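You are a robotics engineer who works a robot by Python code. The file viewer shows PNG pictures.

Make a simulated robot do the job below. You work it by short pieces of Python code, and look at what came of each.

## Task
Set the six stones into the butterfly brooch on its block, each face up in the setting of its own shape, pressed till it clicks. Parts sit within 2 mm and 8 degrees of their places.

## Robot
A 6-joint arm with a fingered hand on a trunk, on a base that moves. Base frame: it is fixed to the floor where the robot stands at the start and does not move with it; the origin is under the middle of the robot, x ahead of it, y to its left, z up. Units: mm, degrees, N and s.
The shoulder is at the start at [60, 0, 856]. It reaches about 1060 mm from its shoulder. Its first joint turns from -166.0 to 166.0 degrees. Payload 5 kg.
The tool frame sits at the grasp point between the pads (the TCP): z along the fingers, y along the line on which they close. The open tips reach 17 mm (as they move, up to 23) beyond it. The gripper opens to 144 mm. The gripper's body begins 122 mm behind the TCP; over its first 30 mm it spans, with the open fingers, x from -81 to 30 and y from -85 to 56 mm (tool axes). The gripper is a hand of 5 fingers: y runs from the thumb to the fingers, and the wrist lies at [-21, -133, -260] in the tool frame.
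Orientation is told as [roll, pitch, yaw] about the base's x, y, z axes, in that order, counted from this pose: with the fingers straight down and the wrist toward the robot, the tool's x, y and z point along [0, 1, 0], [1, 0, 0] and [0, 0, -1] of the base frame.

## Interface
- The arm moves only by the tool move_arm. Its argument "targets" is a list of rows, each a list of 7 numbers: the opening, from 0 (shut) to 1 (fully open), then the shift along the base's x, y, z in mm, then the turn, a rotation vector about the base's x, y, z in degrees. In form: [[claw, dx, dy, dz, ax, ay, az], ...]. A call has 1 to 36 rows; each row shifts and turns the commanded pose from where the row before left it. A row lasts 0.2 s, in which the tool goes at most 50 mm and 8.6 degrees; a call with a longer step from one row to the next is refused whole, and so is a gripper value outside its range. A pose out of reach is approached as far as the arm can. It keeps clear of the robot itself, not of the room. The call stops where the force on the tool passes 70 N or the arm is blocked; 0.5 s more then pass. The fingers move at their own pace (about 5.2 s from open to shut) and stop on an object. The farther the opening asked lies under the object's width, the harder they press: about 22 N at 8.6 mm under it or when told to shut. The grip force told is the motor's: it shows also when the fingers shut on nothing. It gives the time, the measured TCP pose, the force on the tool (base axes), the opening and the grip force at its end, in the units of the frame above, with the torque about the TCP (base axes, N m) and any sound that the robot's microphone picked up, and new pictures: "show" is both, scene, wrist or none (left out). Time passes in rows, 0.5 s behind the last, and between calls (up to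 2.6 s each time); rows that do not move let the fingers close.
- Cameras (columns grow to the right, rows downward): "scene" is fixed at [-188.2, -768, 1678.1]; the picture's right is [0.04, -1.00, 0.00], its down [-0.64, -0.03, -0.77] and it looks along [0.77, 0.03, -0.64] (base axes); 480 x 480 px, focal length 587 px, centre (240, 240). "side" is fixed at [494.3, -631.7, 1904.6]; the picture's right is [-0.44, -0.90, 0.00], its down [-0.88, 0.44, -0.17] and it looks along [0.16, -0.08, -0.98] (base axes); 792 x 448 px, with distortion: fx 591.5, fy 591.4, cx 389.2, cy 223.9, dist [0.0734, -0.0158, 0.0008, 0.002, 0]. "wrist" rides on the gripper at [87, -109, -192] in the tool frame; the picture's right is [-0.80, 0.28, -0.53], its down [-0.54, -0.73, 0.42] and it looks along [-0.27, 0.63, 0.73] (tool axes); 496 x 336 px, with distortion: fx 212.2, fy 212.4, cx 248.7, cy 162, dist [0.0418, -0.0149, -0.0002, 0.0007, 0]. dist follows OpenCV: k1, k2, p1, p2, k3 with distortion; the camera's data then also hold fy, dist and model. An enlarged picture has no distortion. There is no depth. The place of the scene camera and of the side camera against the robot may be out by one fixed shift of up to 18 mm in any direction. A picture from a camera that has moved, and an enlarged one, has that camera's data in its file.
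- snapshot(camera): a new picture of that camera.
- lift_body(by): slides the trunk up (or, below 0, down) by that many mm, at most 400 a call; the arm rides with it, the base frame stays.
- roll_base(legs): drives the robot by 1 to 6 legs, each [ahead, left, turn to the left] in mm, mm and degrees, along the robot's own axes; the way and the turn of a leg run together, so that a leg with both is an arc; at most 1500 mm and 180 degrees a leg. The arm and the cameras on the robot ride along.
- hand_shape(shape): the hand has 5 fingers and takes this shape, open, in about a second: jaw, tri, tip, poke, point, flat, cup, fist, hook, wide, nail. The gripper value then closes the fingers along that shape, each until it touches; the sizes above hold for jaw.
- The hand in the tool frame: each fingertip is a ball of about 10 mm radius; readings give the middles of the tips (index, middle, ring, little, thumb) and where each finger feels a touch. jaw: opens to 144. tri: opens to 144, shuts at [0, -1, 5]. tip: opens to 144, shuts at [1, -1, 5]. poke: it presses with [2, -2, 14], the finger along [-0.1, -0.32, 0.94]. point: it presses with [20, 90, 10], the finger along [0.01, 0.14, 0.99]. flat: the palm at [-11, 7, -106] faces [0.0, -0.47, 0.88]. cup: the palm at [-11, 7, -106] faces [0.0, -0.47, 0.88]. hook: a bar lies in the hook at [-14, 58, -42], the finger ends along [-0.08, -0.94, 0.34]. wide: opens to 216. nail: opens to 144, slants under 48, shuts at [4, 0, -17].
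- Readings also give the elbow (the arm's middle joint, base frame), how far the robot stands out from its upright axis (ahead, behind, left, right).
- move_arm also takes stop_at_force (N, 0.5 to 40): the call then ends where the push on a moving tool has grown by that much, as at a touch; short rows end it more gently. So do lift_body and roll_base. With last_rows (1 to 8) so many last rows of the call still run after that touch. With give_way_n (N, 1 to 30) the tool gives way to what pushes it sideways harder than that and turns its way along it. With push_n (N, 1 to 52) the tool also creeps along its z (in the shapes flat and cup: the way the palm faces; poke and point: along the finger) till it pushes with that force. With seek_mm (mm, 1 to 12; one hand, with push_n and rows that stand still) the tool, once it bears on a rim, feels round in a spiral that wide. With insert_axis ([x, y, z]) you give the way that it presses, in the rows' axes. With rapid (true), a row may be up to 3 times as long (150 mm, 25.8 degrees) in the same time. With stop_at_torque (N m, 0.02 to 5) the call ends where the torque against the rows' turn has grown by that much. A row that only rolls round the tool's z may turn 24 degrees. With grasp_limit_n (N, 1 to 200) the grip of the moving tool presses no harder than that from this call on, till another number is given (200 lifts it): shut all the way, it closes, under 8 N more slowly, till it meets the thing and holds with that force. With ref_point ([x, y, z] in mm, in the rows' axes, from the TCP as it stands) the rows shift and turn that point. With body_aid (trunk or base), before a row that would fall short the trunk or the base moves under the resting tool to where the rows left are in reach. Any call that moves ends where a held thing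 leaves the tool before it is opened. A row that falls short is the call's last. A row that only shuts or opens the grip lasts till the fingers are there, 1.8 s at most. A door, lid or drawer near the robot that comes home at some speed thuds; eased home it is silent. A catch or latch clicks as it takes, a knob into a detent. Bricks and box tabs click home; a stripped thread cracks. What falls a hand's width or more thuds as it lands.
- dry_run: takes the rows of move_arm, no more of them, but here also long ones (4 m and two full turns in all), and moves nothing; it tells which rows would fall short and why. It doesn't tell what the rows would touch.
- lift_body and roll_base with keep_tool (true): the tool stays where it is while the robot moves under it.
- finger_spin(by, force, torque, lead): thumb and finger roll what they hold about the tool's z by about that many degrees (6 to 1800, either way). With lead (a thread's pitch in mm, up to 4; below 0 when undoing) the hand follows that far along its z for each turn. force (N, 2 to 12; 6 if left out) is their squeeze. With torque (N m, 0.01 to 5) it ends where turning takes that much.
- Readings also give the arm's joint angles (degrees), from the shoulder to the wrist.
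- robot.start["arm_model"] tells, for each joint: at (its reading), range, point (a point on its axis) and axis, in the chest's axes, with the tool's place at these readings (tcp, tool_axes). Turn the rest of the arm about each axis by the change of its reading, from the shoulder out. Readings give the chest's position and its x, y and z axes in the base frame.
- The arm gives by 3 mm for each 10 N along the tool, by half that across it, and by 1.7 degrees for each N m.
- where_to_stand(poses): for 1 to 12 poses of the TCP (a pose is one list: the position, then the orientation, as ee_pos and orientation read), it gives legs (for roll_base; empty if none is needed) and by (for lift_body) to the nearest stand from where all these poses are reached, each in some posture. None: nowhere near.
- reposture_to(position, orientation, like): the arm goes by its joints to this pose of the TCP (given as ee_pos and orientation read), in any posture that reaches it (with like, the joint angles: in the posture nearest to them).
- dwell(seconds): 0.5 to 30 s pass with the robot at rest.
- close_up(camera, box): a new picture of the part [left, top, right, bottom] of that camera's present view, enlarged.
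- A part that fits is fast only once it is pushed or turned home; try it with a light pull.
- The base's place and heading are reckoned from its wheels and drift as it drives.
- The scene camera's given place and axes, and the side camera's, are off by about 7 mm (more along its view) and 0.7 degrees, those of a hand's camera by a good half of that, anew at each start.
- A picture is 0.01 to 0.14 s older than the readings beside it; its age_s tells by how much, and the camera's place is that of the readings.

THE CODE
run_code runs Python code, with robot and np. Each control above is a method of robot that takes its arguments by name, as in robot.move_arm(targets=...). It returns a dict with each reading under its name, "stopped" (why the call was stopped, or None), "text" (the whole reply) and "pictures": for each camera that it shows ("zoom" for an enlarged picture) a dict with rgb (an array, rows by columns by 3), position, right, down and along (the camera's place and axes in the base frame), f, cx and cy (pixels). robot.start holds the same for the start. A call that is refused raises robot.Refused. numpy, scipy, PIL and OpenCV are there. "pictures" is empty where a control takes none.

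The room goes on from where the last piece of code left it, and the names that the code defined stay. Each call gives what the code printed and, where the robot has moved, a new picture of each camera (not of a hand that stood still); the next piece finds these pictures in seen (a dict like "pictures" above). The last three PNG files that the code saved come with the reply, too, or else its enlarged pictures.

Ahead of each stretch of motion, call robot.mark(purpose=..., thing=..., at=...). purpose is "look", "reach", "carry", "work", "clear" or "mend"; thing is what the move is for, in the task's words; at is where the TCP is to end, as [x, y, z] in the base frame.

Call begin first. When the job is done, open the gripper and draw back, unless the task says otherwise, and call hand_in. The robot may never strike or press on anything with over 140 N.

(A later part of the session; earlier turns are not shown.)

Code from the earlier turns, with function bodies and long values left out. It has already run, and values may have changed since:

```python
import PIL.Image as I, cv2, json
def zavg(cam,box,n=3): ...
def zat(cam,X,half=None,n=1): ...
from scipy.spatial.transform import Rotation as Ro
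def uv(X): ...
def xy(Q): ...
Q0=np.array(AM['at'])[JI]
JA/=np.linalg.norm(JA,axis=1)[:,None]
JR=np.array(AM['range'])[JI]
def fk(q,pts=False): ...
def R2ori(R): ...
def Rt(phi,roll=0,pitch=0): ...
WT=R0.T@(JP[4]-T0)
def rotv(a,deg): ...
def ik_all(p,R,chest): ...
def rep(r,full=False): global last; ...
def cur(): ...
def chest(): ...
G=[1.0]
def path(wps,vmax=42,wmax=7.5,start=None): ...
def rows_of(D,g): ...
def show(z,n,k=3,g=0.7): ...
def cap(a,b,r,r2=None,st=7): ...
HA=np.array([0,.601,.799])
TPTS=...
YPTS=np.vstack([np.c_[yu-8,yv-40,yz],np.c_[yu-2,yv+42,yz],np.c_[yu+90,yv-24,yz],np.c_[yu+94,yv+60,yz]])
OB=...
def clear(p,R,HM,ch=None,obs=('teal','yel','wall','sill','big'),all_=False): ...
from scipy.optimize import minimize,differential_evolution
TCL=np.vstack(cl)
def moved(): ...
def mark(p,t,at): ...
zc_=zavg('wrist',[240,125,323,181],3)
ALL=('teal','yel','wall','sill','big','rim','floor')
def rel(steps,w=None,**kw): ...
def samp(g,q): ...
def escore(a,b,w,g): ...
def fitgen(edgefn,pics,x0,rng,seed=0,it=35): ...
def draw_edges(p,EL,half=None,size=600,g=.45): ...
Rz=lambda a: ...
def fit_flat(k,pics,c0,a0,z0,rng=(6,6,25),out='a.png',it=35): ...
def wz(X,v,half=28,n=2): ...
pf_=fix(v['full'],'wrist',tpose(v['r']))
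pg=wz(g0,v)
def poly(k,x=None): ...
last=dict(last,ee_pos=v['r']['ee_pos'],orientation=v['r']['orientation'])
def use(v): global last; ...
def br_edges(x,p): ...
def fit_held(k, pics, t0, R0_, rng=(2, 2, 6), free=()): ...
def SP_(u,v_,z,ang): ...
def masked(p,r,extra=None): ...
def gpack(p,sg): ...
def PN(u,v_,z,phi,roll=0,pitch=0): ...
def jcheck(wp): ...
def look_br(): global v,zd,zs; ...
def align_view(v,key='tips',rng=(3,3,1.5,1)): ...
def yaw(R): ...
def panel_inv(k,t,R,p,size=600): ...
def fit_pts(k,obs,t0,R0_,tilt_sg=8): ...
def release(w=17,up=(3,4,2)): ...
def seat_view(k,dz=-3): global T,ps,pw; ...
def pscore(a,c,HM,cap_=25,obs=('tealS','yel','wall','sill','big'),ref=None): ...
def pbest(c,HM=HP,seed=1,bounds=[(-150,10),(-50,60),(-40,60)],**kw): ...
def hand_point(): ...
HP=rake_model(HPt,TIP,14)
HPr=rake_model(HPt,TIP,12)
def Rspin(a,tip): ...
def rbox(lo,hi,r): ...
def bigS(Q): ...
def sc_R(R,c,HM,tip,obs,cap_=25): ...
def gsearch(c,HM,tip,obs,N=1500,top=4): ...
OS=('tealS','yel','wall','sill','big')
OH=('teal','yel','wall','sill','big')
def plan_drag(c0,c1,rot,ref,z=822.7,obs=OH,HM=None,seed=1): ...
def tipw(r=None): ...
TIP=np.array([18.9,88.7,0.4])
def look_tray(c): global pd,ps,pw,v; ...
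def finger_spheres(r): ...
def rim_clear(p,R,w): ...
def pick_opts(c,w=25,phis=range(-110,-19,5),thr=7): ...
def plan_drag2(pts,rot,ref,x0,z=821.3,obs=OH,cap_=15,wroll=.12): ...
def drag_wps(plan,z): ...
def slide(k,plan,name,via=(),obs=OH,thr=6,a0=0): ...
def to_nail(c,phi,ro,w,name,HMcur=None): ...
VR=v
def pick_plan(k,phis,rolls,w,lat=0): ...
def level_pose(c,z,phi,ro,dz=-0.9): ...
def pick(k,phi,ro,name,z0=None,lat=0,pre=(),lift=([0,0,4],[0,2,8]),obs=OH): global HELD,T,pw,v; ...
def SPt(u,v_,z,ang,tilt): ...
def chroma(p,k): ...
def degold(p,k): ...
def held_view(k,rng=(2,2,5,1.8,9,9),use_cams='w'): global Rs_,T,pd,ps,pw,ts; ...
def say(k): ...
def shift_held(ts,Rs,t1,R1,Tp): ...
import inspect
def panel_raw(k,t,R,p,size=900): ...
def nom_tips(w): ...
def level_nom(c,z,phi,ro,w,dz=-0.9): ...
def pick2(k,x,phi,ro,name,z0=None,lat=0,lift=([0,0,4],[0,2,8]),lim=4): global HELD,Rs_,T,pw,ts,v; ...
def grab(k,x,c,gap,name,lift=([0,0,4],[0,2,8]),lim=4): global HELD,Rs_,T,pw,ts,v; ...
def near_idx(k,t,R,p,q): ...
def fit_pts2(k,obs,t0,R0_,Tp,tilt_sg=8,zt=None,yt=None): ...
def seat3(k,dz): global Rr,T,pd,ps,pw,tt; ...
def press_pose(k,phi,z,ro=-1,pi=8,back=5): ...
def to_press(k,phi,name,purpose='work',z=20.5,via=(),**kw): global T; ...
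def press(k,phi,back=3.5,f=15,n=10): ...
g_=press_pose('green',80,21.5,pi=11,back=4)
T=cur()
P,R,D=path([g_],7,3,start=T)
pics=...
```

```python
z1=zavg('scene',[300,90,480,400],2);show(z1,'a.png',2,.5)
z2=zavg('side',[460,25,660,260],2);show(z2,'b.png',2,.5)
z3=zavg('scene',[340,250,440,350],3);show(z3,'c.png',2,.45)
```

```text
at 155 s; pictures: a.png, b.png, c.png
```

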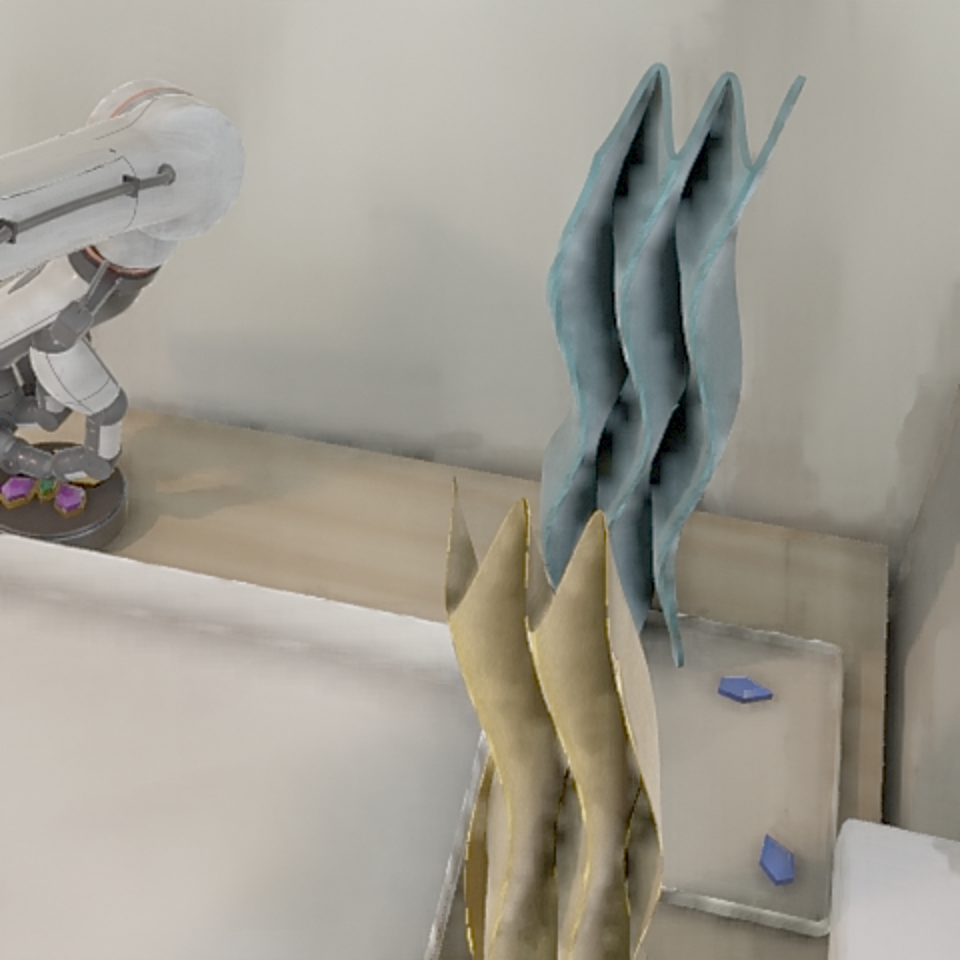

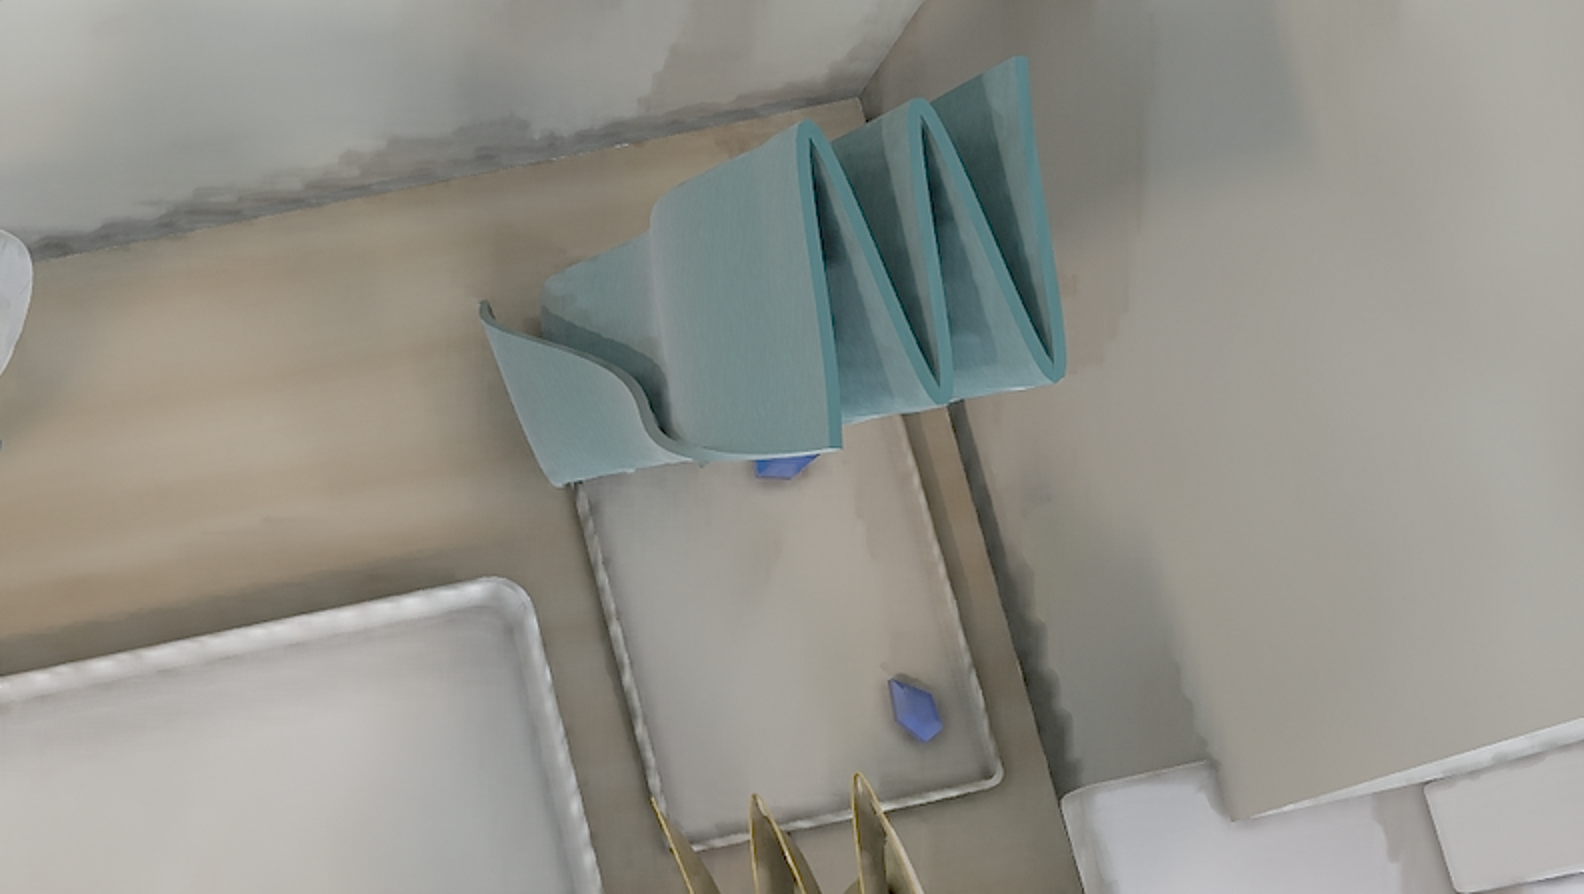

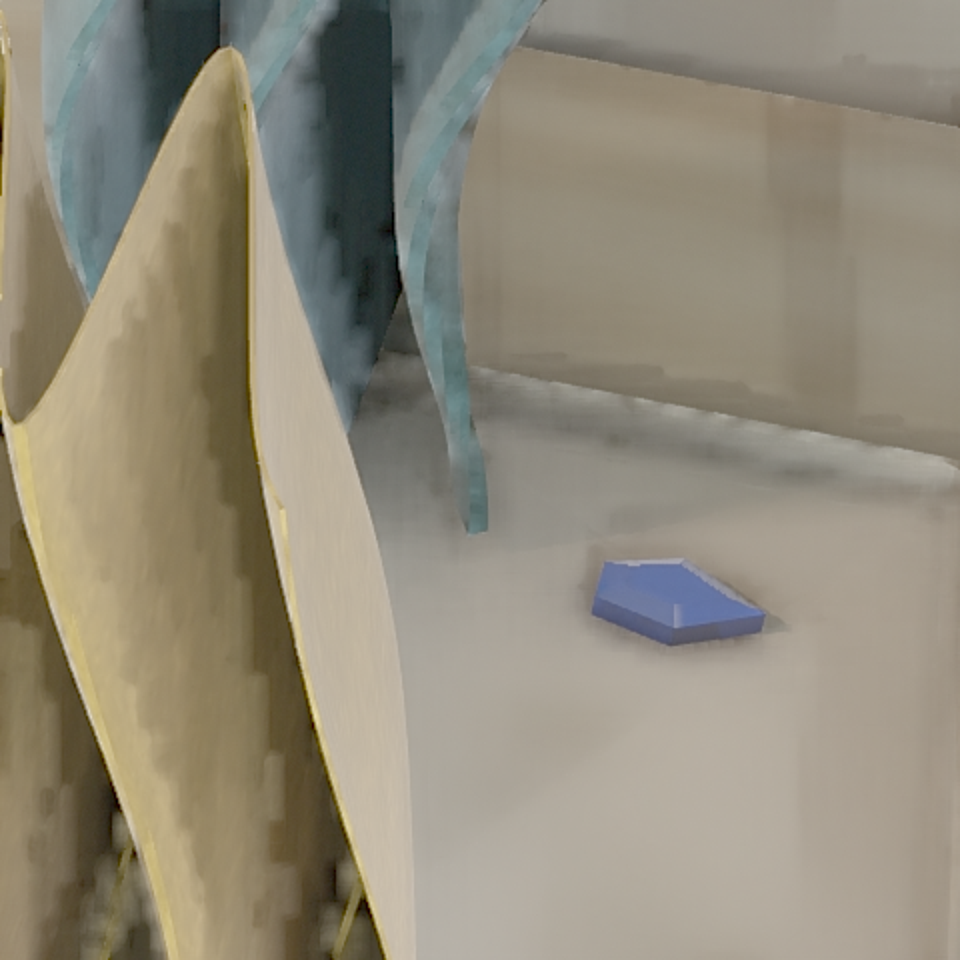

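```python
show(pg,'a.png',2,.45);show(zc_,'b.png',2,.45);show(pf_,'c.png',2.5,.5)
print(VR.keys())
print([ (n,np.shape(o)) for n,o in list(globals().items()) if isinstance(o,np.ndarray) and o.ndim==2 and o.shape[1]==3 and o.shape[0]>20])
```

```text
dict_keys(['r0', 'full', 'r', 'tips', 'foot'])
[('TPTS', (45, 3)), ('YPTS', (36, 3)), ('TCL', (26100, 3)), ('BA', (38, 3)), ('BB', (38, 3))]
at 155 s; pictures: a.png, b.png, c.png
```

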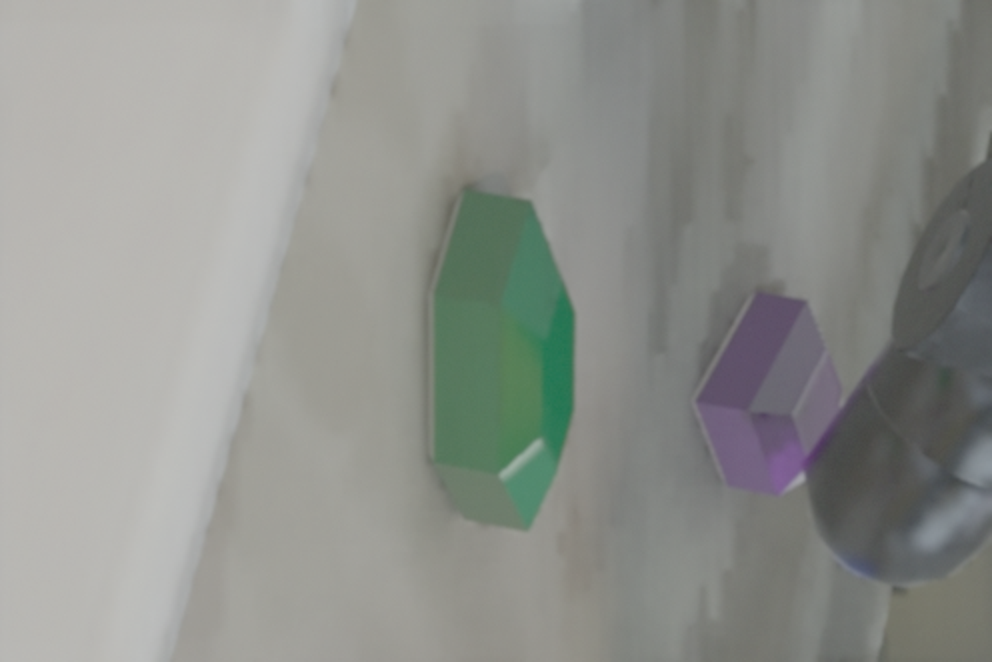

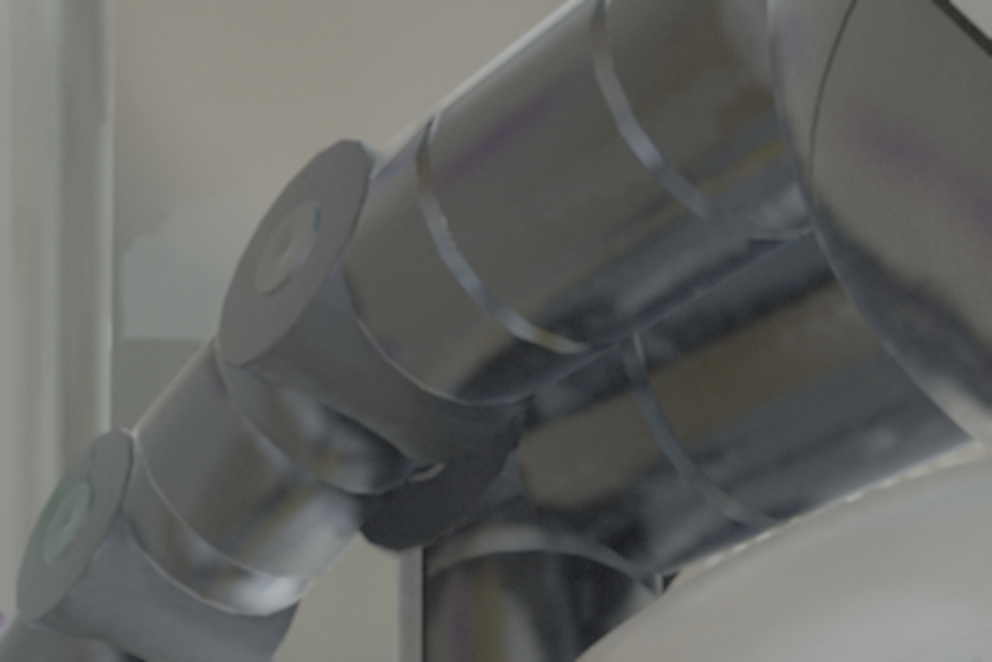

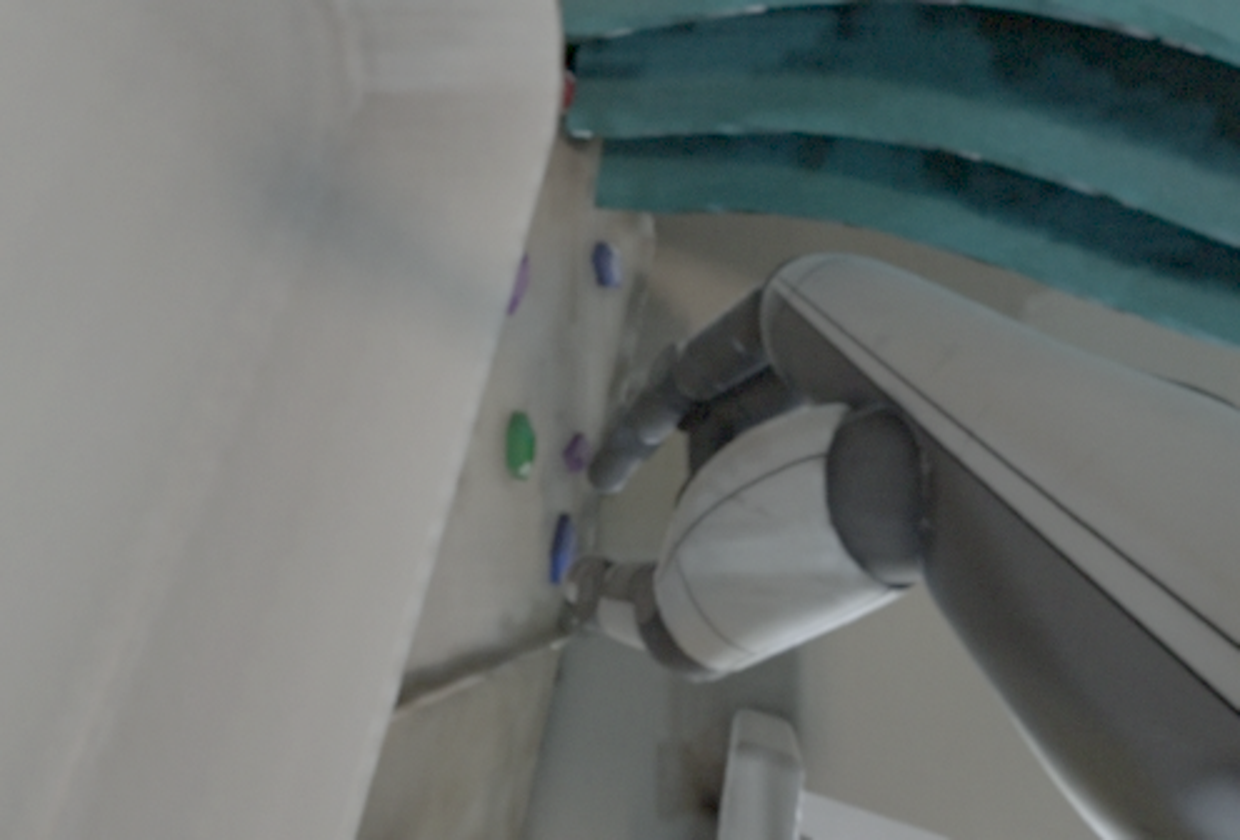

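```python
show(VR['full'],'a.png',2.5,.5);show(VR['foot'],'b.png',2.5,.45)
print(uv(np.array(VR['foot']['position'])),VR['r']['ee_pos'],VR['r']['orientation'])
import matplotlib
```

```text
[ 843.4  -653.55  991.2 ] [np.float64(521.2239128629565), np.float64(-982.5824134381985), np.float64(850.8160471529395)] [np.float64(-23.986949371747496), np.float64(0.23033881422169217), np.float64(-77.72841958597435)]
Traceback (most recent call last):
  File "code115", line 4, in <module>
    import matplotlib
ModuleNotFoundError: No module named 'matplotlib'
at 155 s; pictures: a.png, b.png
```

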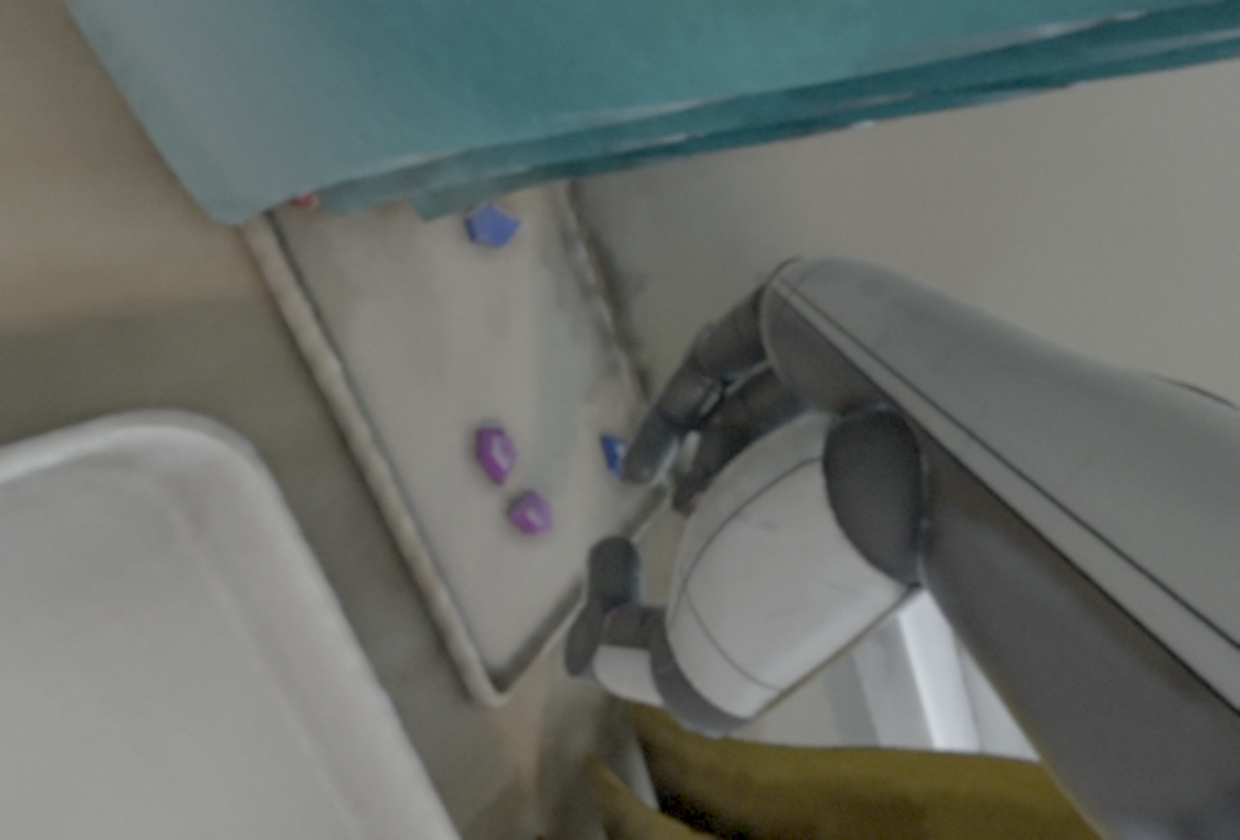

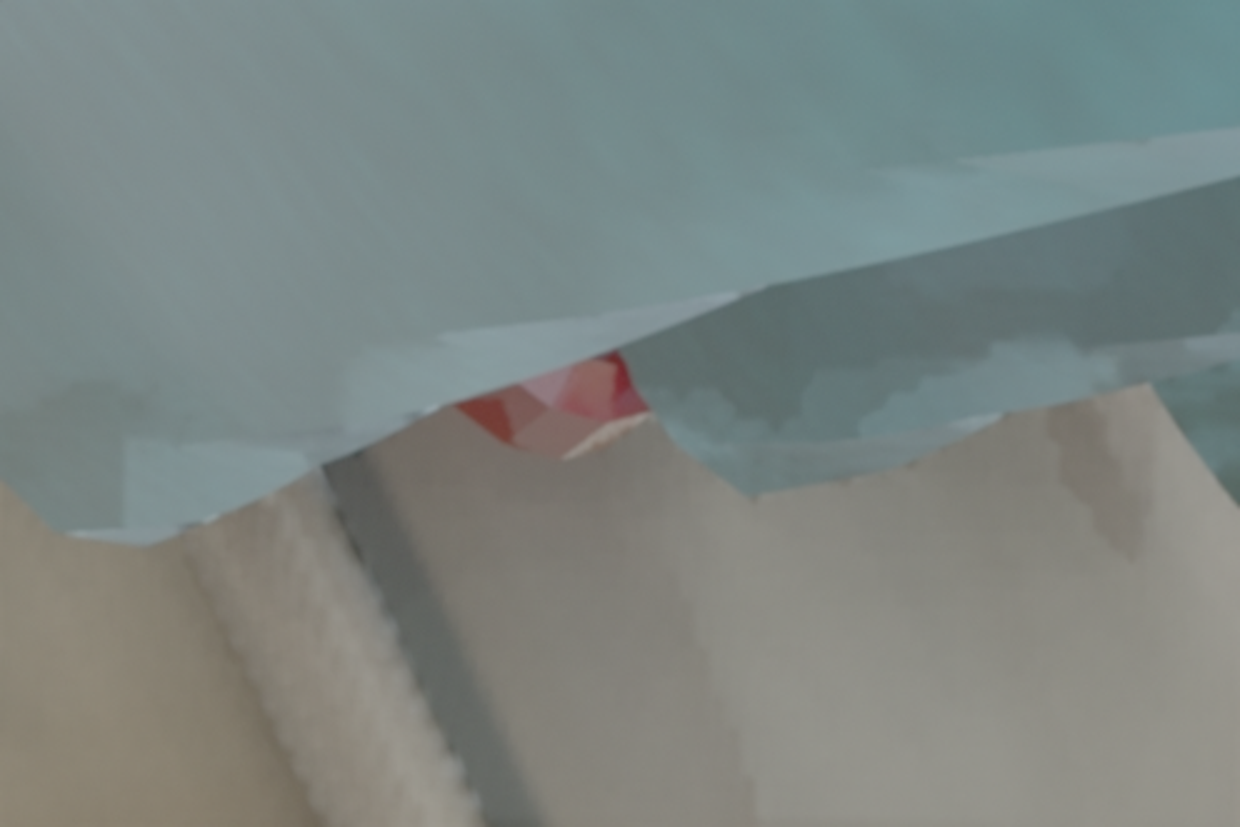

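```python
print(JR)
def detail(R,c,HM=None,tip=None,ob='tealS'):
    HM=HM or HPr;tip=TIP if tip is None else tip;p=xy(c)-R@tip;S,lab=HM;Q=uv(p+S[:,:3]@R.T);d=OB[ob](Q)-S[:,3];lab=np.array(lab)
    for l in sorted(set(lab)):
        m=np.where(lab==l)[0];i=m[d[m].argmin()];print('   ',l,'%.1f'%d[i],Q[i].round(),'r',S[i,3].round(),'minz %.0f'%(Q[m,2]-S[m,3]).min())
    print('   ',clear(p,R,HM,obs=OS,all_=True),ik_all(p,R,chest())[1].round())
cR=[911,-770,821.5]
for R in (Rt(-29,-5,-17),Rspin([-39,50,154],TIP),Rspin([-48,50,26],TIP)):
    print(R2ori(R));detail(R,cR)
im=np.full((900,1500,3),255,np.uint8)
for j,z in enumerate((813,825,840,860,880,910)):
    ox,oy=(j%3)*500,(j//3)*450
    f=lambda u,v_:(int(ox+(-690-v_)*3),int(oy+(985-u)*3))
    for q in TCL[abs(TCL[:,2]-z)<3]:
        if q[0]<985: cv2.circle(im,f(q[0],q[1]),7,(0,140,140),-1)
    cv2.circle(im,f(909.5,-777),18,(255,0,0),1);cv2.circle(im,f(911,-770),28,(0,0,0),1);cv2.putText(im,str(z),(ox+10,oy+440),0,1,(0,0,0),2)
I.fromarray(im).save('a.png')
```

```text
[[-164.  164.]
 [ -84.  118.]
 [   2.  147.]
 [-164.  164.]
 [-164.  164.]
 [-172.  172.]]
[ -5.  -17.  -43.5]
    cam 132.5 [ 734. -570.  949.] r 15.0 minz 934
    index -3.0 [ 908. -766.  838.] r 11.0 minz 827
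    palm 16.6 [ 834. -720.  920.] r 18.0 minz 902
    rest 20.8 [ 836. -755.  919.] r 12.0 minz 833
    thumb 5.0 [ 871. -737.  845.] r 12.0 minz 833
    wrist 112.5 [ 702. -680.  963.] r 35.0 minz 928
    [(-3.0, 'tealS:index'), (-1.9, 'yel:wrist'), (3.8, 'big:thumb'), (137.4, 'sill:palm'), (155.2, 'wall:rest')] [  56.   43.   96.  149.   16. -168.]
[  75.09   74.86 -136.89]
    cam 92.0 [ 727. -729. 1050.] r 15.0 minz 1001
    index 2.7 [ 894. -765.  822.] r 11.0 minz 811
    palm 54.0 [ 805. -716.  885.] r 18.0 minz 853
    rest 4.7 [ 882. -713.  868.] r 15.0 minz 847
    thumb 3.5 [ 879. -755.  866.] r 12.0 minz 855
    wrist 101.0 [ 758. -633.  994.] r 35.0 minz 959
    [(2.7, 'tealS:index'), (4.2, 'big:rest'), (6.0, 'yel:cam'), (184.3, 'wall:index'), (199.8, 'sill:cam')] [ 50.  41.  92. 127.   7.  26.]
[ 15.47  -4.74 -86.65]
    cam 132.5 [ 857. -555. 1018.] r 15.0 minz 969
    index -8.7 [ 902. -769.  853.] r 12.0 minz 827
    palm -5.2 [ 856. -716.  932.] r 18.0 minz 892
    rest 18.8 [ 848. -733.  869.] r 14.0 minz 837
    thumb -4.6 [ 894. -728.  856.] r 12.0 minz 845
    wrist 107.9 [ 766. -618.  987.] r 35.0 minz 952
    [(-8.7, 'tealS:index'), (-3.5, 'big:rest'), (56.6, 'yel:arm'), (171.9, 'wall:index'), (176.1, 'sill:rest')] [ 46.  42.  90. -75.  20. 104.]
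at 155 s; pictures: a.png
```

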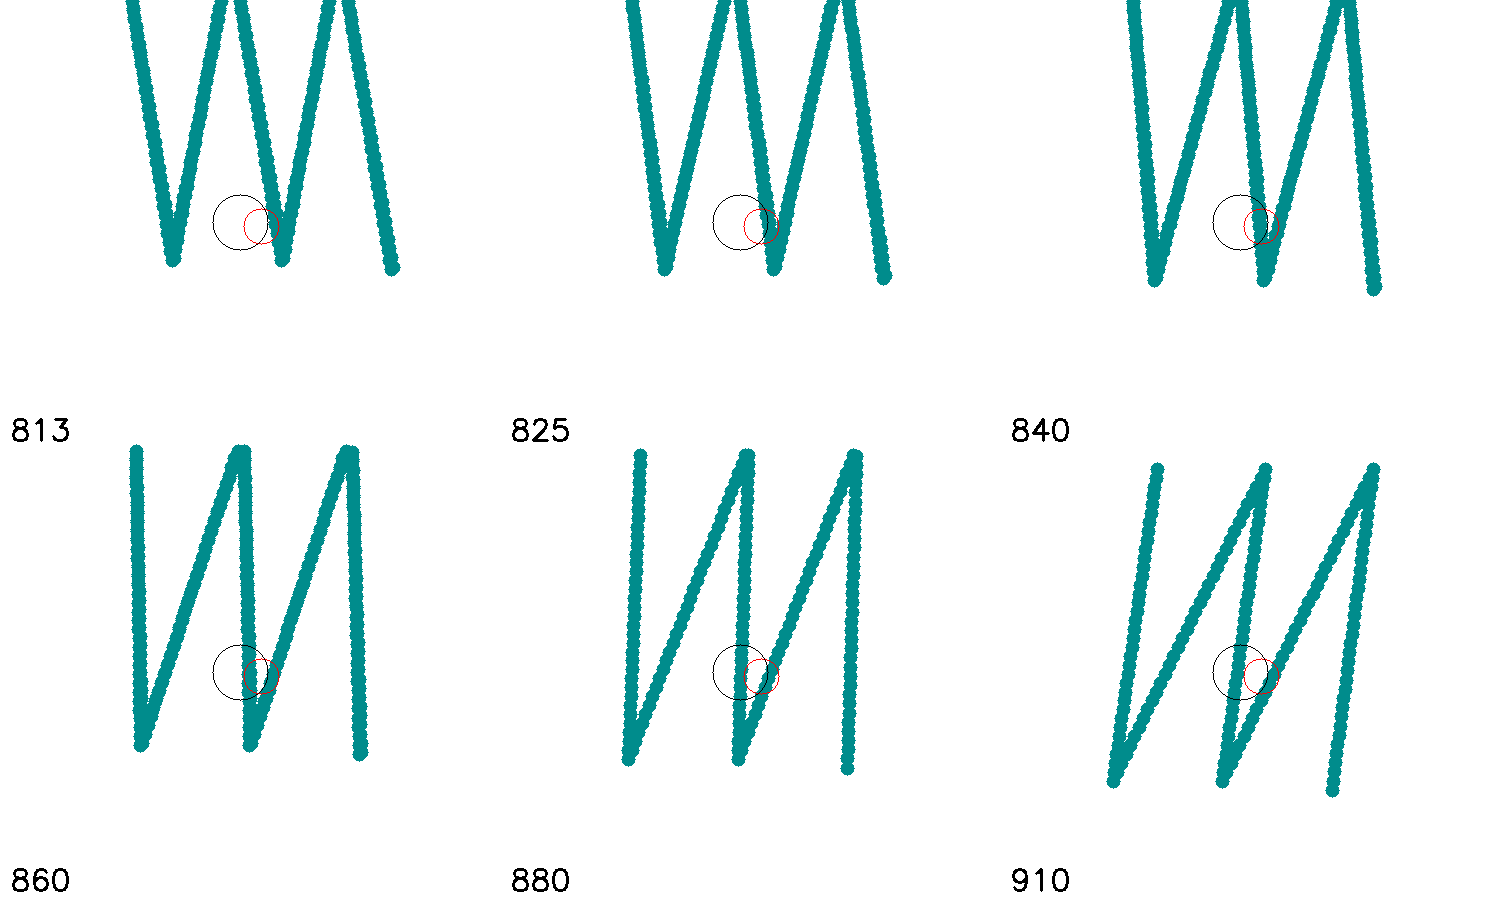

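```python
cR=np.array([912.5,-769.3,821.2])
OSr=('tealS','yel','wall','big','rim')
def best_for(sp,HM,tip,c=cR,x0s=([-35,50],[-45,40],[-30,58])):
    f=lambda a:-sc_R(Rspin([a[0],a[1],sp],tip),c,HM,tip,OSr)
    rs=[minimize(f,x0,method='Nelder-Mead',options=dict(initial_simplex=np.vstack([x0,np.array(x0)+np.eye(2)*5]),maxfev=50)) for x0 in x0s];r=min(rs,key=lambda r:r.fun)
    R=Rspin([*r.x,sp],tip);p=xy(c)-R@tip;q=ik_all(p,R,chest())
    print(sp,'%.1f'%-r.fun,r.x.round(),clear(p,R,HM,obs=OSr,all_=True)[:4],'z',uv(R[:,2]),q[1].round() if q else None)
import time;t0=time.time()
for sp in list(range(-40,41,10))+list(range(60,221,20)): best_for(sp,HPr,TIP)
print(time.time()-t0)
S,lab=HPr;print(S[np.array(lab)=='index'].round(),S[np.array(lab)=='thumb'].round()[::3])
```

```text
-40 -13.2 [-50.  62.] [(-13.2, 'tealS:index'), (-10.9, 'big:thumb'), (10.2, 'rim:index'), (64.4, 'yel:wrist')] z [-0.07 -0.66 -0.75] [  43.   45.   97. -139.   40.   95.]
-30 -14.2 [-41.  58.] [(-14.2, 'tealS:index'), (-3.6, 'big:thumb'), (12.0, 'rim:index'), (57.0, 'yel:wrist')] z [ 0.01 -0.53 -0.85] [  48.   42.   97. -145.   25.  110.]
-20 -11.1 [-23.  61.] [(-11.1, 'tealS:index'), (-10.8, 'yel:wrist'), (-3.2, 'big:thumb'), (12.6, 'rim:index')] z [ 0.23 -0.41 -0.88] [ 58.  44.  96. 145.  26. 171.]
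-10 -6.9 [-24.  56.] [(-6.9, 'tealS:index'), (-6.9, 'yel:wrist'), (4.6, 'big:thumb'), (13.8, 'rim:index')] z [ 0.17 -0.29 -0.94] [  57.   43.   94.  142.   14. -169.]
0 -2.1 [-25.  62.] [(-2.1, 'tealS:index'), (-2.0, 'big:thumb'), (1.4, 'yel:wrist'), (13.8, 'rim:index')] z [ 0.29 -0.22 -0.93] [  57.   44.   98.  151.   24. -172.]
10 -3.5 [-27.  64.] [(-3.5, 'tealS:index'), (-3.4, 'big:thumb'), (8.3, 'rim:rest'), (12.4, 'yel:wrist')] z [ 0.37 -0.14 -0.92] [  56.   45.   99.  155.   28. -167.]
20 -5.9 [-26.  65.] [(-5.9, 'tealS:index'), (-4.9, 'big:rest'), (-0.7, 'rim:rest'), (14.8, 'yel:wrist')] z [ 0.45 -0.05 -0.89] [  56.   45.   99.  152.   30. -155.]
30 -7.9 [-51.  50.] [(-7.9, 'tealS:index'), (-7.7, 'big:rest'), (14.8, 'rim:index'), (60.1, 'yel:wrist')] z [ 0.32  0.01 -0.95] [ 44.  43.  89. -74.  23. 109.]
40 -11.5 [-47.  49.] [(-11.5, 'big:rest'), (-11.5, 'tealS:index'), (14.7, 'rim:index'), (49.3, 'yel:arm')] z [ 0.4   0.09 -0.91] [ 46.  42.  89. -63.  17. 106.]
60 -13.3 [-24.  53.] [(-13.3, 'tealS:index'), (-11.4, 'big:rest'), (-10.9, 'yel:arm'), (5.8, 'rim:rest')] z [ 0.54  0.33 -0.77] [ 57.  43.  92.  80.  15. -39.]
80 -13.5 [-45.  42.] [(-13.5, 'tealS:thumb'), (-12.2, 'big:rest'), (11.7, 'rim:index'), (33.9, 'yel:arm')] z [ 0.7   0.18 -0.69] [ 47.  43.  83. -20.  22.  99.]
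100 -11.3 [-31.  44.] [(-11.3, 'big:rest'), (-11.3, 'tealS:thumb'), (-10.9, 'yel:arm'), (10.0, 'rim:index')] z [ 0.8   0.28 -0.53] [53. 43. 85. 26. 21. 59.]
120 -5.3 [-33.  45.] [(-5.3, 'big:rest'), (-5.3, 'tealS:index'), (4.8, 'yel:arm'), (5.8, 'rim:index')] z [ 0.93  0.11 -0.35] [52. 42. 87. 39. 16. 72.]
140 0.3 [-38.  50.] [(0.3, 'rim:index'), (0.3, 'tealS:index'), (0.5, 'big:rest'), (24.7, 'yel:cam')] z [ 0.98 -0.15 -0.15] [ 50.  42.  92. 107.   7.  32.]
160 -0.1 [-44.  42.] [(-0.1, 'rim:index'), (-0.1, 'tealS:rest'), (10.0, 'big:index'), (25.5, 'yel:cam')] z [ 0.88 -0.44 -0.18] [ 48.  43.  83.  -3.  12. 166.]
180 -7.1 [-47.  46.] [(-7.1, 'tealS:index'), (-6.8, 'yel:cam'), (-3.2, 'big:index'), (-2.2, 'rim:index')] z [ 0.75 -0.66 -0.06] [ 47.  43.  86. -75.   5. -97.]
200 -12.2 [-64.  50.] [(-12.2, 'tealS:index'), (-2.5, 'rim:index'), (8.8, 'big:index'), (72.8, 'yel:cam')] z [ 0.31 -0.95  0.01] [ 40.  47.  82. -98.  31. -53.]
220 -12.9 [-52.  57.] [(-12.9, 'tealS:index'), (-3.0, 'rim:index'), (-2.6, 'big:index'), (59.6, 'yel:wrist')] z [ 0.29 -0.96  0.04] [  43.   44.   93. -142.   30.    2.]
8.507455348968506
[[  14.   43. -114.   13.]
 [  14.   47. -108.   13.]
 [  15.   52. -102.   13.]
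 [  16.   56.  -95.   13.]
 [  16.   60.  -89.   14.]
 [  16.   65.  -83.   14.]
 [  17.   69.  -76.   14.]
 [  18.   74.  -70.   14.]
 [  18.   78.  -64.   14.]
 [  18.   78.  -64.   14.]
 [  18.   80.  -56.   14.]
 [  18.   82.  -48.   13.]
 [  19.   85.  -40.   13.]
 [  19.   87.  -32.   12.]
 [  19.   87.  -32.   12.]
 [  19.   88.  -24.   12.]
 [  19.   89.  -17.   11.]] [[   3.  -45. -140.   18.]
 [  13.  -35. -122.   18.]
 [  19.  -28. -110.   17.]
 [  28.  -18.  -92.   14.]
 [  28.   -7.  -83.   14.]
 [  27.   11.  -69.   14.]
 [  27.   22.  -60.   14.]
 [  26.   41.  -43.   12.]]
at 155 s; pictures: none, as the robot has not moved
```

```python
print(TPTS.round()[[0,1,2,3,4,5,-6,-5,-4,-3,-2,-1]])
def cl_dict(R,c,HM=None,tip=None,obs=OSr):
    HM=HM or HPr;tip=TIP if tip is None else tip;p=xy(c)-R@tip;r=clear(p,R,HM,obs=obs,all_=True)
    if r[0]==-99: return None,None
    return {l.split(':')[0]:d for d,l in r},ik_all(p,R,chest())[1]
def opt_pose(c,x0,jmin=14,need=dict(big=4,rim=3,yel=8),cap_=10,ref=None,vb=True):
    def f(a):
        d,q=cl_dict(Rt(*a),c)
        if d is None: return 1e3
        return -min(d['tealS'],cap_)+sum(3*max(0,n-d[k_]) for k_,n in need.items())+2*max(0,jmin-q[4])+.5*max(0,abs(q[3]+50)-60)+(0.03*np.linalg.norm(a-ref) if ref is not None else 0)
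    x=np.array(x0,float)
    for st in (8,3): x=minimize(f,x,method='Nelder-Mead',options=dict(initial_simplex=np.vstack([x,x+np.eye(3)*st]),maxfev=120)).x
    if vb: d,q=cl_dict(Rt(*x),c);print(np.round(c),x.round(),d,q.round(),clear(xy(c)-Rt(*x)@TIP,Rt(*x),HPr,obs=('tealS',)))
    return x
for x0 in ([-72,15,-5],[-50,0,-8],[-85,25,0],[-40,-10,-5]): opt_pose(cR,x0)
```

```text
[[ 895. -824.  811.]
 [ 877. -808.  884.]
 [ 865. -800.  932.]
 [ 856. -805.  969.]
 [ 846. -813. 1011.]
 [ 835. -810. 1053.]
 [ 932. -737. 1101.]
 [ 922. -728. 1140.]
 [ 914. -731. 1172.]
 [ 905. -738. 1209.]
 [ 896. -744. 1245.]
 [ 785. -725. 1245.]]
[ 912. -769.  821.] [-57.   9.  -3.] {'tealS': -10.8, 'big': 4.3, 'rim': 15.5, 'yel': 16.4, 'wall': 168.2} [ 50.  42.  88. -37.  14.  51.] (-10.8, 'tealS:index')
[ 912. -769.  821.] [-46.  -8.  -3.] {'tealS': -13.8, 'rim': 14.8, 'big': 15.1, 'yel': 33.0, 'wall': 164.2} [ 48.  43.  84. -50.  23.  42.] (-13.8, 'tealS:index')
[ 912. -769.  821.] [-72.  15.   7.] {'tealS': -14.6, 'big': 13.1, 'rim': 15.9, 'yel': 18.5, 'wall': 169.3} [ 49.  44.  79. -26.  30.  51.] (-14.6, 'tealS:index')
[ 912. -769.  821.] [-41.  -9.   2.] {'tealS': -13.8, 'rim': 14.7, 'yel': 16.6, 'big': 26.6, 'wall': 161.8} [ 49.  45.  78. -34.  30.  16.] (-13.8, 'tealS:index')
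at 155 s; pictures: none, as the robot has not moved
```

```python
print(YPTS.round())
S,lab=HPr;print(S[np.array(lab)=='rest'].round()[::3]);print(WT,HA)
```

```text
[[ 549. -854.  800.]
 [ 554. -840.  827.]
 [ 562. -828.  866.]
 [ 569. -823.  905.]
 [ 578. -824.  949.]
 [ 585. -823.  986.]
 [ 592. -811. 1023.]
 [ 599. -794. 1058.]
 [ 606. -780. 1096.]
 [ 555. -772.  800.]
 [ 560. -758.  827.]
 [ 568. -746.  866.]
 [ 575. -741.  905.]
 [ 584. -742.  949.]
 [ 591. -741.  986.]
 [ 598. -729. 1023.]
 [ 605. -712. 1058.]
 [ 612. -698. 1096.]
 [ 647. -838.  800.]
 [ 652. -824.  827.]
 [ 660. -812.  866.]
 [ 667. -807.  905.]
 [ 676. -808.  949.]
 [ 683. -807.  986.]
 [ 690. -795. 1023.]
 [ 697. -778. 1058.]
 [ 704. -764. 1096.]
 [ 651. -754.  800.]
 [ 656. -740.  827.]
 [ 664. -728.  866.]
 [ 671. -723.  905.]
 [ 680. -724.  949.]
 [ 687. -723.  986.]
 [ 694. -711. 1023.]
 [ 701. -694. 1058.]
 [ 708. -680. 1096.]]
[[ -14.   48. -112.   12.]
 [ -14.   44.  -91.   13.]
 [ -14.   39.  -69.   14.]
 [ -14.   35.  -48.   15.]
 [ -14.   20.  -48.   14.]
 [ -13.    4.  -48.   13.]
 [ -13.   -7.  -68.   11.]
 [ -41.   40. -108.   12.]
 [ -40.   35.  -87.   13.]
 [ -39.   30.  -67.   14.]
 [ -38.   27.  -53.   15.]
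 [ -36.    4.  -56.   14.]
 [ -36.   -6.  -64.   12.]
 [ -36.  -14.  -85.   10.]
 [ -67.   25.  -99.   13.]
 [ -67.   21.  -76.   14.]
 [ -66.   18.  -61.   15.]
 [ -59.   -2.  -65.   14.]
 [ -56.  -11.  -74.   12.]]
[ -21.  -133.1 -260.4] [0.  0.6 0.8]
at 155 s; pictures: none, as the robot has not moved
```

```python
BR=[1];DZ=[0]
def chest(): return np.array(last['chest position'])+[0,0,DZ[0]],np.array(last['chest axes']).T
def arm_model(p,R,ch=None):
    ch=ch or chest();sol=ik_all(p,R,ch)
    if not sol: return None,None
    q=sol[BR[0]];_,_,P=fk(q,True);P=[ch[0]+ch[1]@x for x in P]
    Ra=ch[1]
    for i in range(4): Ra=Ra@rotv(JA[i],q[i]-Q0[i])
    a6=Ra@JA[4];W=P[4];e=np.cross(a6,[0,0,1.]);e/=np.linalg.norm(e);f=np.cross(a6,e)
    t=np.linspace(0,2*np.pi,16,endpoint=False)[:,None];ring=np.c_[W+a6*22+33*(np.cos(t)*e+np.sin(t)*f),np.full(16,13)]
    return q,np.vstack([cap(W-a6*6,P[2],36,45,15),[[*(W-a6*10),46]],ring])
def cl_dict(R,c,HM=None,tip=None,obs=OSr):
    HM=HM or HPr;tip=TIP if tip is None else tip;p=xy(c)-R@tip;r=clear(p,R,HM,obs=obs,all_=True)
    if r[0]==-99: return None,None
    return {l.split(':')[0]:d for d,l in r},ik_all(p,R,chest())[BR[0]]
def opt2(c,x0,ref=None,jmin=16,wref=.06,vb=True,off=dict(tealS=0,big=-2,rim=0,yel=1,wall=0),cap_=9):
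    def f(a):
        d,q=cl_dict(Rt(*a),c)
        if d is None: return 1e3
        e=np.array([min(d[k_]+o,cap_) for k_,o in off.items()])
        return -e.min()-.15*e.sum()+.6*max(0,jmin-abs(q[4]))+(wref*np.degrees(Ro.from_matrix(Rt(*a)@Rt(*ref).T).magnitude()) if ref is not None else 0)
    x=np.array(x0,float)
    for st in (6,2): x=minimize(f,x,method='Nelder-Mead',options=dict(initial_simplex=np.vstack([x,x+np.eye(3)*st]),maxfev=110)).x
    if vb: R=Rt(*x);print(np.round(c),x.round(),clear(xy(c)-R@TIP,R,HPr,obs=OSr,all_=True)[:3],cl_dict(R,c)[1].round())
    return x
CS=[[912.5,-769.3],[903,-768.5],[893,-769],[882,-772],[868,-778],[850,-788],[825,-801],[795,-814]]
BR[0]=0;PL={}
for dz in (0,100):
    DZ[0]=dz;x=np.array([-29,-5,-17.]);ref=None;out=[];print('trunk',dz)
    for c in CS:
        x=opt2([*c,821.3],x,ref);ref=x;out.append(x)
    PL[dz]=out
BR[0]=1;DZ[0]=0
```

```text
trunk 0
[ 912. -769.  821.] [-34.  -2. -18.] [(-2.6, 'tealS:index'), (1.8, 'big:thumb'), (8.6, 'yel:wrist')] [ 55.  43.  97. -12. -18.  15.]
[ 903. -768.  821.] [-34.  -4. -17.] [(-0.9, 'tealS:index'), (1.4, 'big:thumb'), (8.7, 'yel:wrist')] [ 55.  42.  98.  -7. -16.   9.]
[ 893. -769.  821.] [-36.  -2. -16.] [(-1.0, 'tealS:index'), (1.0, 'big:thumb'), (8.0, 'yel:wrist')] [ 55.  40. 100.  -6. -16.   9.]
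[ 882. -772.  821.] [-45.   8. -15.] [(1.4, 'yel:palm'), (1.9, 'tealS:index'), (3.9, 'big:thumb')] [ 56.  40. 101. -10. -16.  25.]
[ 868. -778.  821.] [-58.   6.  -1.] [(9.0, 'tealS:index'), (11.1, 'big:rest'), (11.8, 'yel:wrist')] [  52.   38.   92.  150.  -16. -123.]
[ 850. -788.  821.] [-60.   4.  -2.] [(8.0, 'yel:palm'), (14.9, 'big:rest'), (25.2, 'rim:index')] [  52.   38.   94.  141.  -18. -113.]
[ 825. -801.  821.] [-65.  -3.  -0.] [(8.0, 'yel:palm'), (22.8, 'big:rest'), (34.4, 'rim:thumb')] [  50.   38.   91.  140.  -30. -105.]
[ 795. -814.  821.] [-71. -10.   1.] [(8.0, 'yel:palm'), (30.8, 'big:rest'), (34.7, 'rim:thumb')] [  49.   40.   86.  144.  -45. -100.]
trunk 100
[ 912. -769.  821.] [-34.  -2. -16.] [(-3.0, 'tealS:index'), (6.1, 'big:thumb'), (7.8, 'yel:wrist')] [ 55.  54.  92.  -5. -22.  10.]
[ 903. -768.  821.] [-34.  -4. -15.] [(-1.3, 'tealS:index'), (4.7, 'big:thumb'), (8.8, 'yel:wrist')] [ 55.  53.  93.   1. -21.   4.]
[ 893. -769.  821.] [-33.  -8. -12.] [(-0.4, 'tealS:index'), (4.7, 'big:thumb'), (9.8, 'yel:wrist')] [ 54.  51.  94.  10. -18. -10.]
[ 882. -772.  821.] [-31. -12. -12.] [(1.4, 'tealS:index'), (3.9, 'big:thumb'), (8.0, 'yel:wrist')] [ 54.  51.  96.  14. -20. -16.]
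[ 868. -778.  821.] [-38.  -9.  -9.] [(7.5, 'tealS:index'), (8.0, 'yel:palm'), (9.4, 'big:thumb')] [ 53.  49.  95.  37. -15. -34.]
[ 850. -788.  821.] [-42. -13.  -9.] [(8.0, 'yel:palm'), (11.0, 'big:thumb'), (19.9, 'tealS:index')] [ 51.  49.  96.  60. -21. -51.]
[ 825. -801.  821.] [-47. -19.  -6.] [(8.0, 'yel:palm'), (15.7, 'big:thumb'), (26.1, 'rim:thumb')] [ 49.  48.  95.  84. -27. -71.]
[ 795. -814.  821.] [-52. -26.  -2.] [(8.0, 'yel:palm'), (22.6, 'big:thumb'), (27.2, 'rim:thumb')] [ 48.  49.  91. 108. -38. -90.]
at 155 s; pictures: none, as the robot has not moved
```

```python
def jpath_check(q0,q1,HM,n=16,obs=OH):
    ch=chest();out=[]
    for t in np.linspace(0,1,n):
        q=q0+(q1-q0)*t;p,R=fk(q);p=ch[0]+ch[1]@p;R=ch[1]@R;b=BR[0];BR[0]=int(q[4]>0)
        print('%.2f'%t,uv(p).round(),clear(p,R,HM,obs=obs,all_=True)[:3]);BR[0]=b
qa=np.array(last['joint angles']);q0=np.delete(qa,2);print(qa)
DZ[0]=100;BR[0]=0
Rpre=Rt(-42,-10,-10);ppre=xy([815,-670,895])-Rpre@TIP;q1=ik_all(ppre,Rpre,chest())[0];print(q1)
jpath_check(q0,q1,HP)
DZ[0]=0;BR[0]=1
```

```text
[  29.2   62.9    0.    42.2   -0.8   93.  -129.4]
[ 43.88  29.49 118.76  58.97 -25.29 -41.11]
0.00 [ 936. -367.  932.] [(67.2, 'wall:palm'), (106.1, 'big:index'), (134.9, 'yel:arm')]
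0.07 [ 940. -379.  924.] [(63.1, 'wall:palm'), (110.2, 'big:index'), (126.4, 'yel:arm')]
0.13 [ 942. -391.  917.] [(60.5, 'wall:rest'), (116.5, 'big:index'), (121.7, 'yel:arm')]
0.20 [ 943. -403.  910.] [(60.0, 'wall:rest'), (113.8, 'yel:arm'), (119.3, 'big:thumb')]
0.27 [ 943. -417.  905.] [(62.4, 'wall:rest'), (100.2, 'yel:arm'), (120.4, 'big:thumb')]
0.33 [ 941. -431.  899.] [(68.2, 'wall:rest'), (91.2, 'yel:arm'), (121.1, 'big:thumb')]
0.40 [ 936. -447.  895.] [(77.8, 'wall:rest'), (91.5, 'yel:arm'), (119.8, 'big:thumb')]
0.47 [ 929. -464.  891.] [(78.6, 'wall:index'), (93.0, 'yel:arm'), (115.0, 'big:rest')]
0.53 [ 919. -483.  887.] [(81.1, 'wall:index'), (95.8, 'yel:arm'), (104.8, 'big:rest')]
0.60 [ 905. -502.  884.] [(88.7, 'wall:index'), (93.5, 'big:rest'), (100.0, 'yel:arm')]
0.67 [ 887. -523.  882.] [(82.5, 'big:rest'), (102.1, 'wall:index'), (104.9, 'yel:palm')]
0.73 [ 866. -544.  880.] [(74.5, 'big:rest'), (92.7, 'yel:palm'), (101.0, 'teal:rest')]
0.80 [ 840. -565.  879.] [(69.2, 'big:thumb'), (75.0, 'yel:palm'), (85.5, 'teal:rest')]
0.87 [ 810. -586.  879.] [(61.3, 'big:index'), (71.4, 'yel:palm'), (77.9, 'teal:rest')]
0.93 [ 776. -606.  880.] [(51.3, 'big:index'), (61.6, 'yel:palm'), (76.9, 'teal:rest')]
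1.00 [ 737. -625.  883.] [(25.4, 'yel:rest'), (57.4, 'big:index'), (66.7, 'teal:index')]
at 155 s; pictures: none, as the robot has not moved
```

```python
Rred=Rt(-34,-2,-16)
mark('reach','red stone',xy([912.5,-769.3,821.3])-Rred@TIP)
rep(robot.lift_body(by=100));print(last['chest position'],last['trunk travel left (down, up)'])
BR[0]=0
Rpre=Rt(-40,-10,-10);ppre=xy([838,-655,900])-Rpre@TIP;q1=ik_all(ppre,Rpre,chest())[0];print(q1,clear(ppre,Rpre,HP,obs=OH,all_=True))
try:
    rep(robot.reposture_to(position=[float(a) for a in ppre],orientation=[float(a) for a in R2ori(Rpre)],like=[float(a) for a in np.insert(q1,2,0)]))
    print(last['joint angles'],last['chest position'])
    rep(robot.hand_shape(shape='point'));G[0]=1;print(last['fingertips'])
except robot.Refused as e: print('refused',e)
moved()
show(zat('side',[841,-598,803],n=2),'b.png',1.5,.6)
```

```text
t 156.7 stop None | uv [ 935.1  -367.89  929.5 ] phi 80.1 ori [-1.0, 10.7, 65.6] F [0.3, -0.4, 0.2] w 0.1 gf 3.0
[88.8, -312.0, 1156.7] [-565.0, 25.0]
[ 42.07  30.15 116.48  61.68 -24.11 -44.81] [(43.9, 'yel:palm'), (62.4, 'big:index'), (66.7, 'teal:index'), (236.8, 'sill:rest'), (240.3, 'wall:index')]
t 160.9 stop None | uv [ 758.74 -613.36  889.4 ] phi -40.0 ori [-9.8, -10.0, -54.5] F [-0.3, -0.6, -0.8] w 0.1 gf 3.4
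[42.0, 29.9, 0.0, 116.7, 61.4, -24.1, -44.6] [88.5, -312.5, 1155.6]
t 162.5 stop None | uv [ 758.57 -613.1   889.6 ] phi -40.0 ori [-9.9, -9.9, -54.5] F [0.1, 1.8, -0.5] w 0.1 gf 0.1
[[19.7, 91.9, -1.0], [-13.8, -12.2, -73.9], [-34.2, -14.5, -85.8], [-54.4, -15.0, -87.4], [25.8, 46.0, -37.7]]
sculpture shift px [[0.0, 0.0], [0.0, 0.0], [-0.0, 0.0]]
at 162 s; pictures: scene, wrist, side, b.png
```

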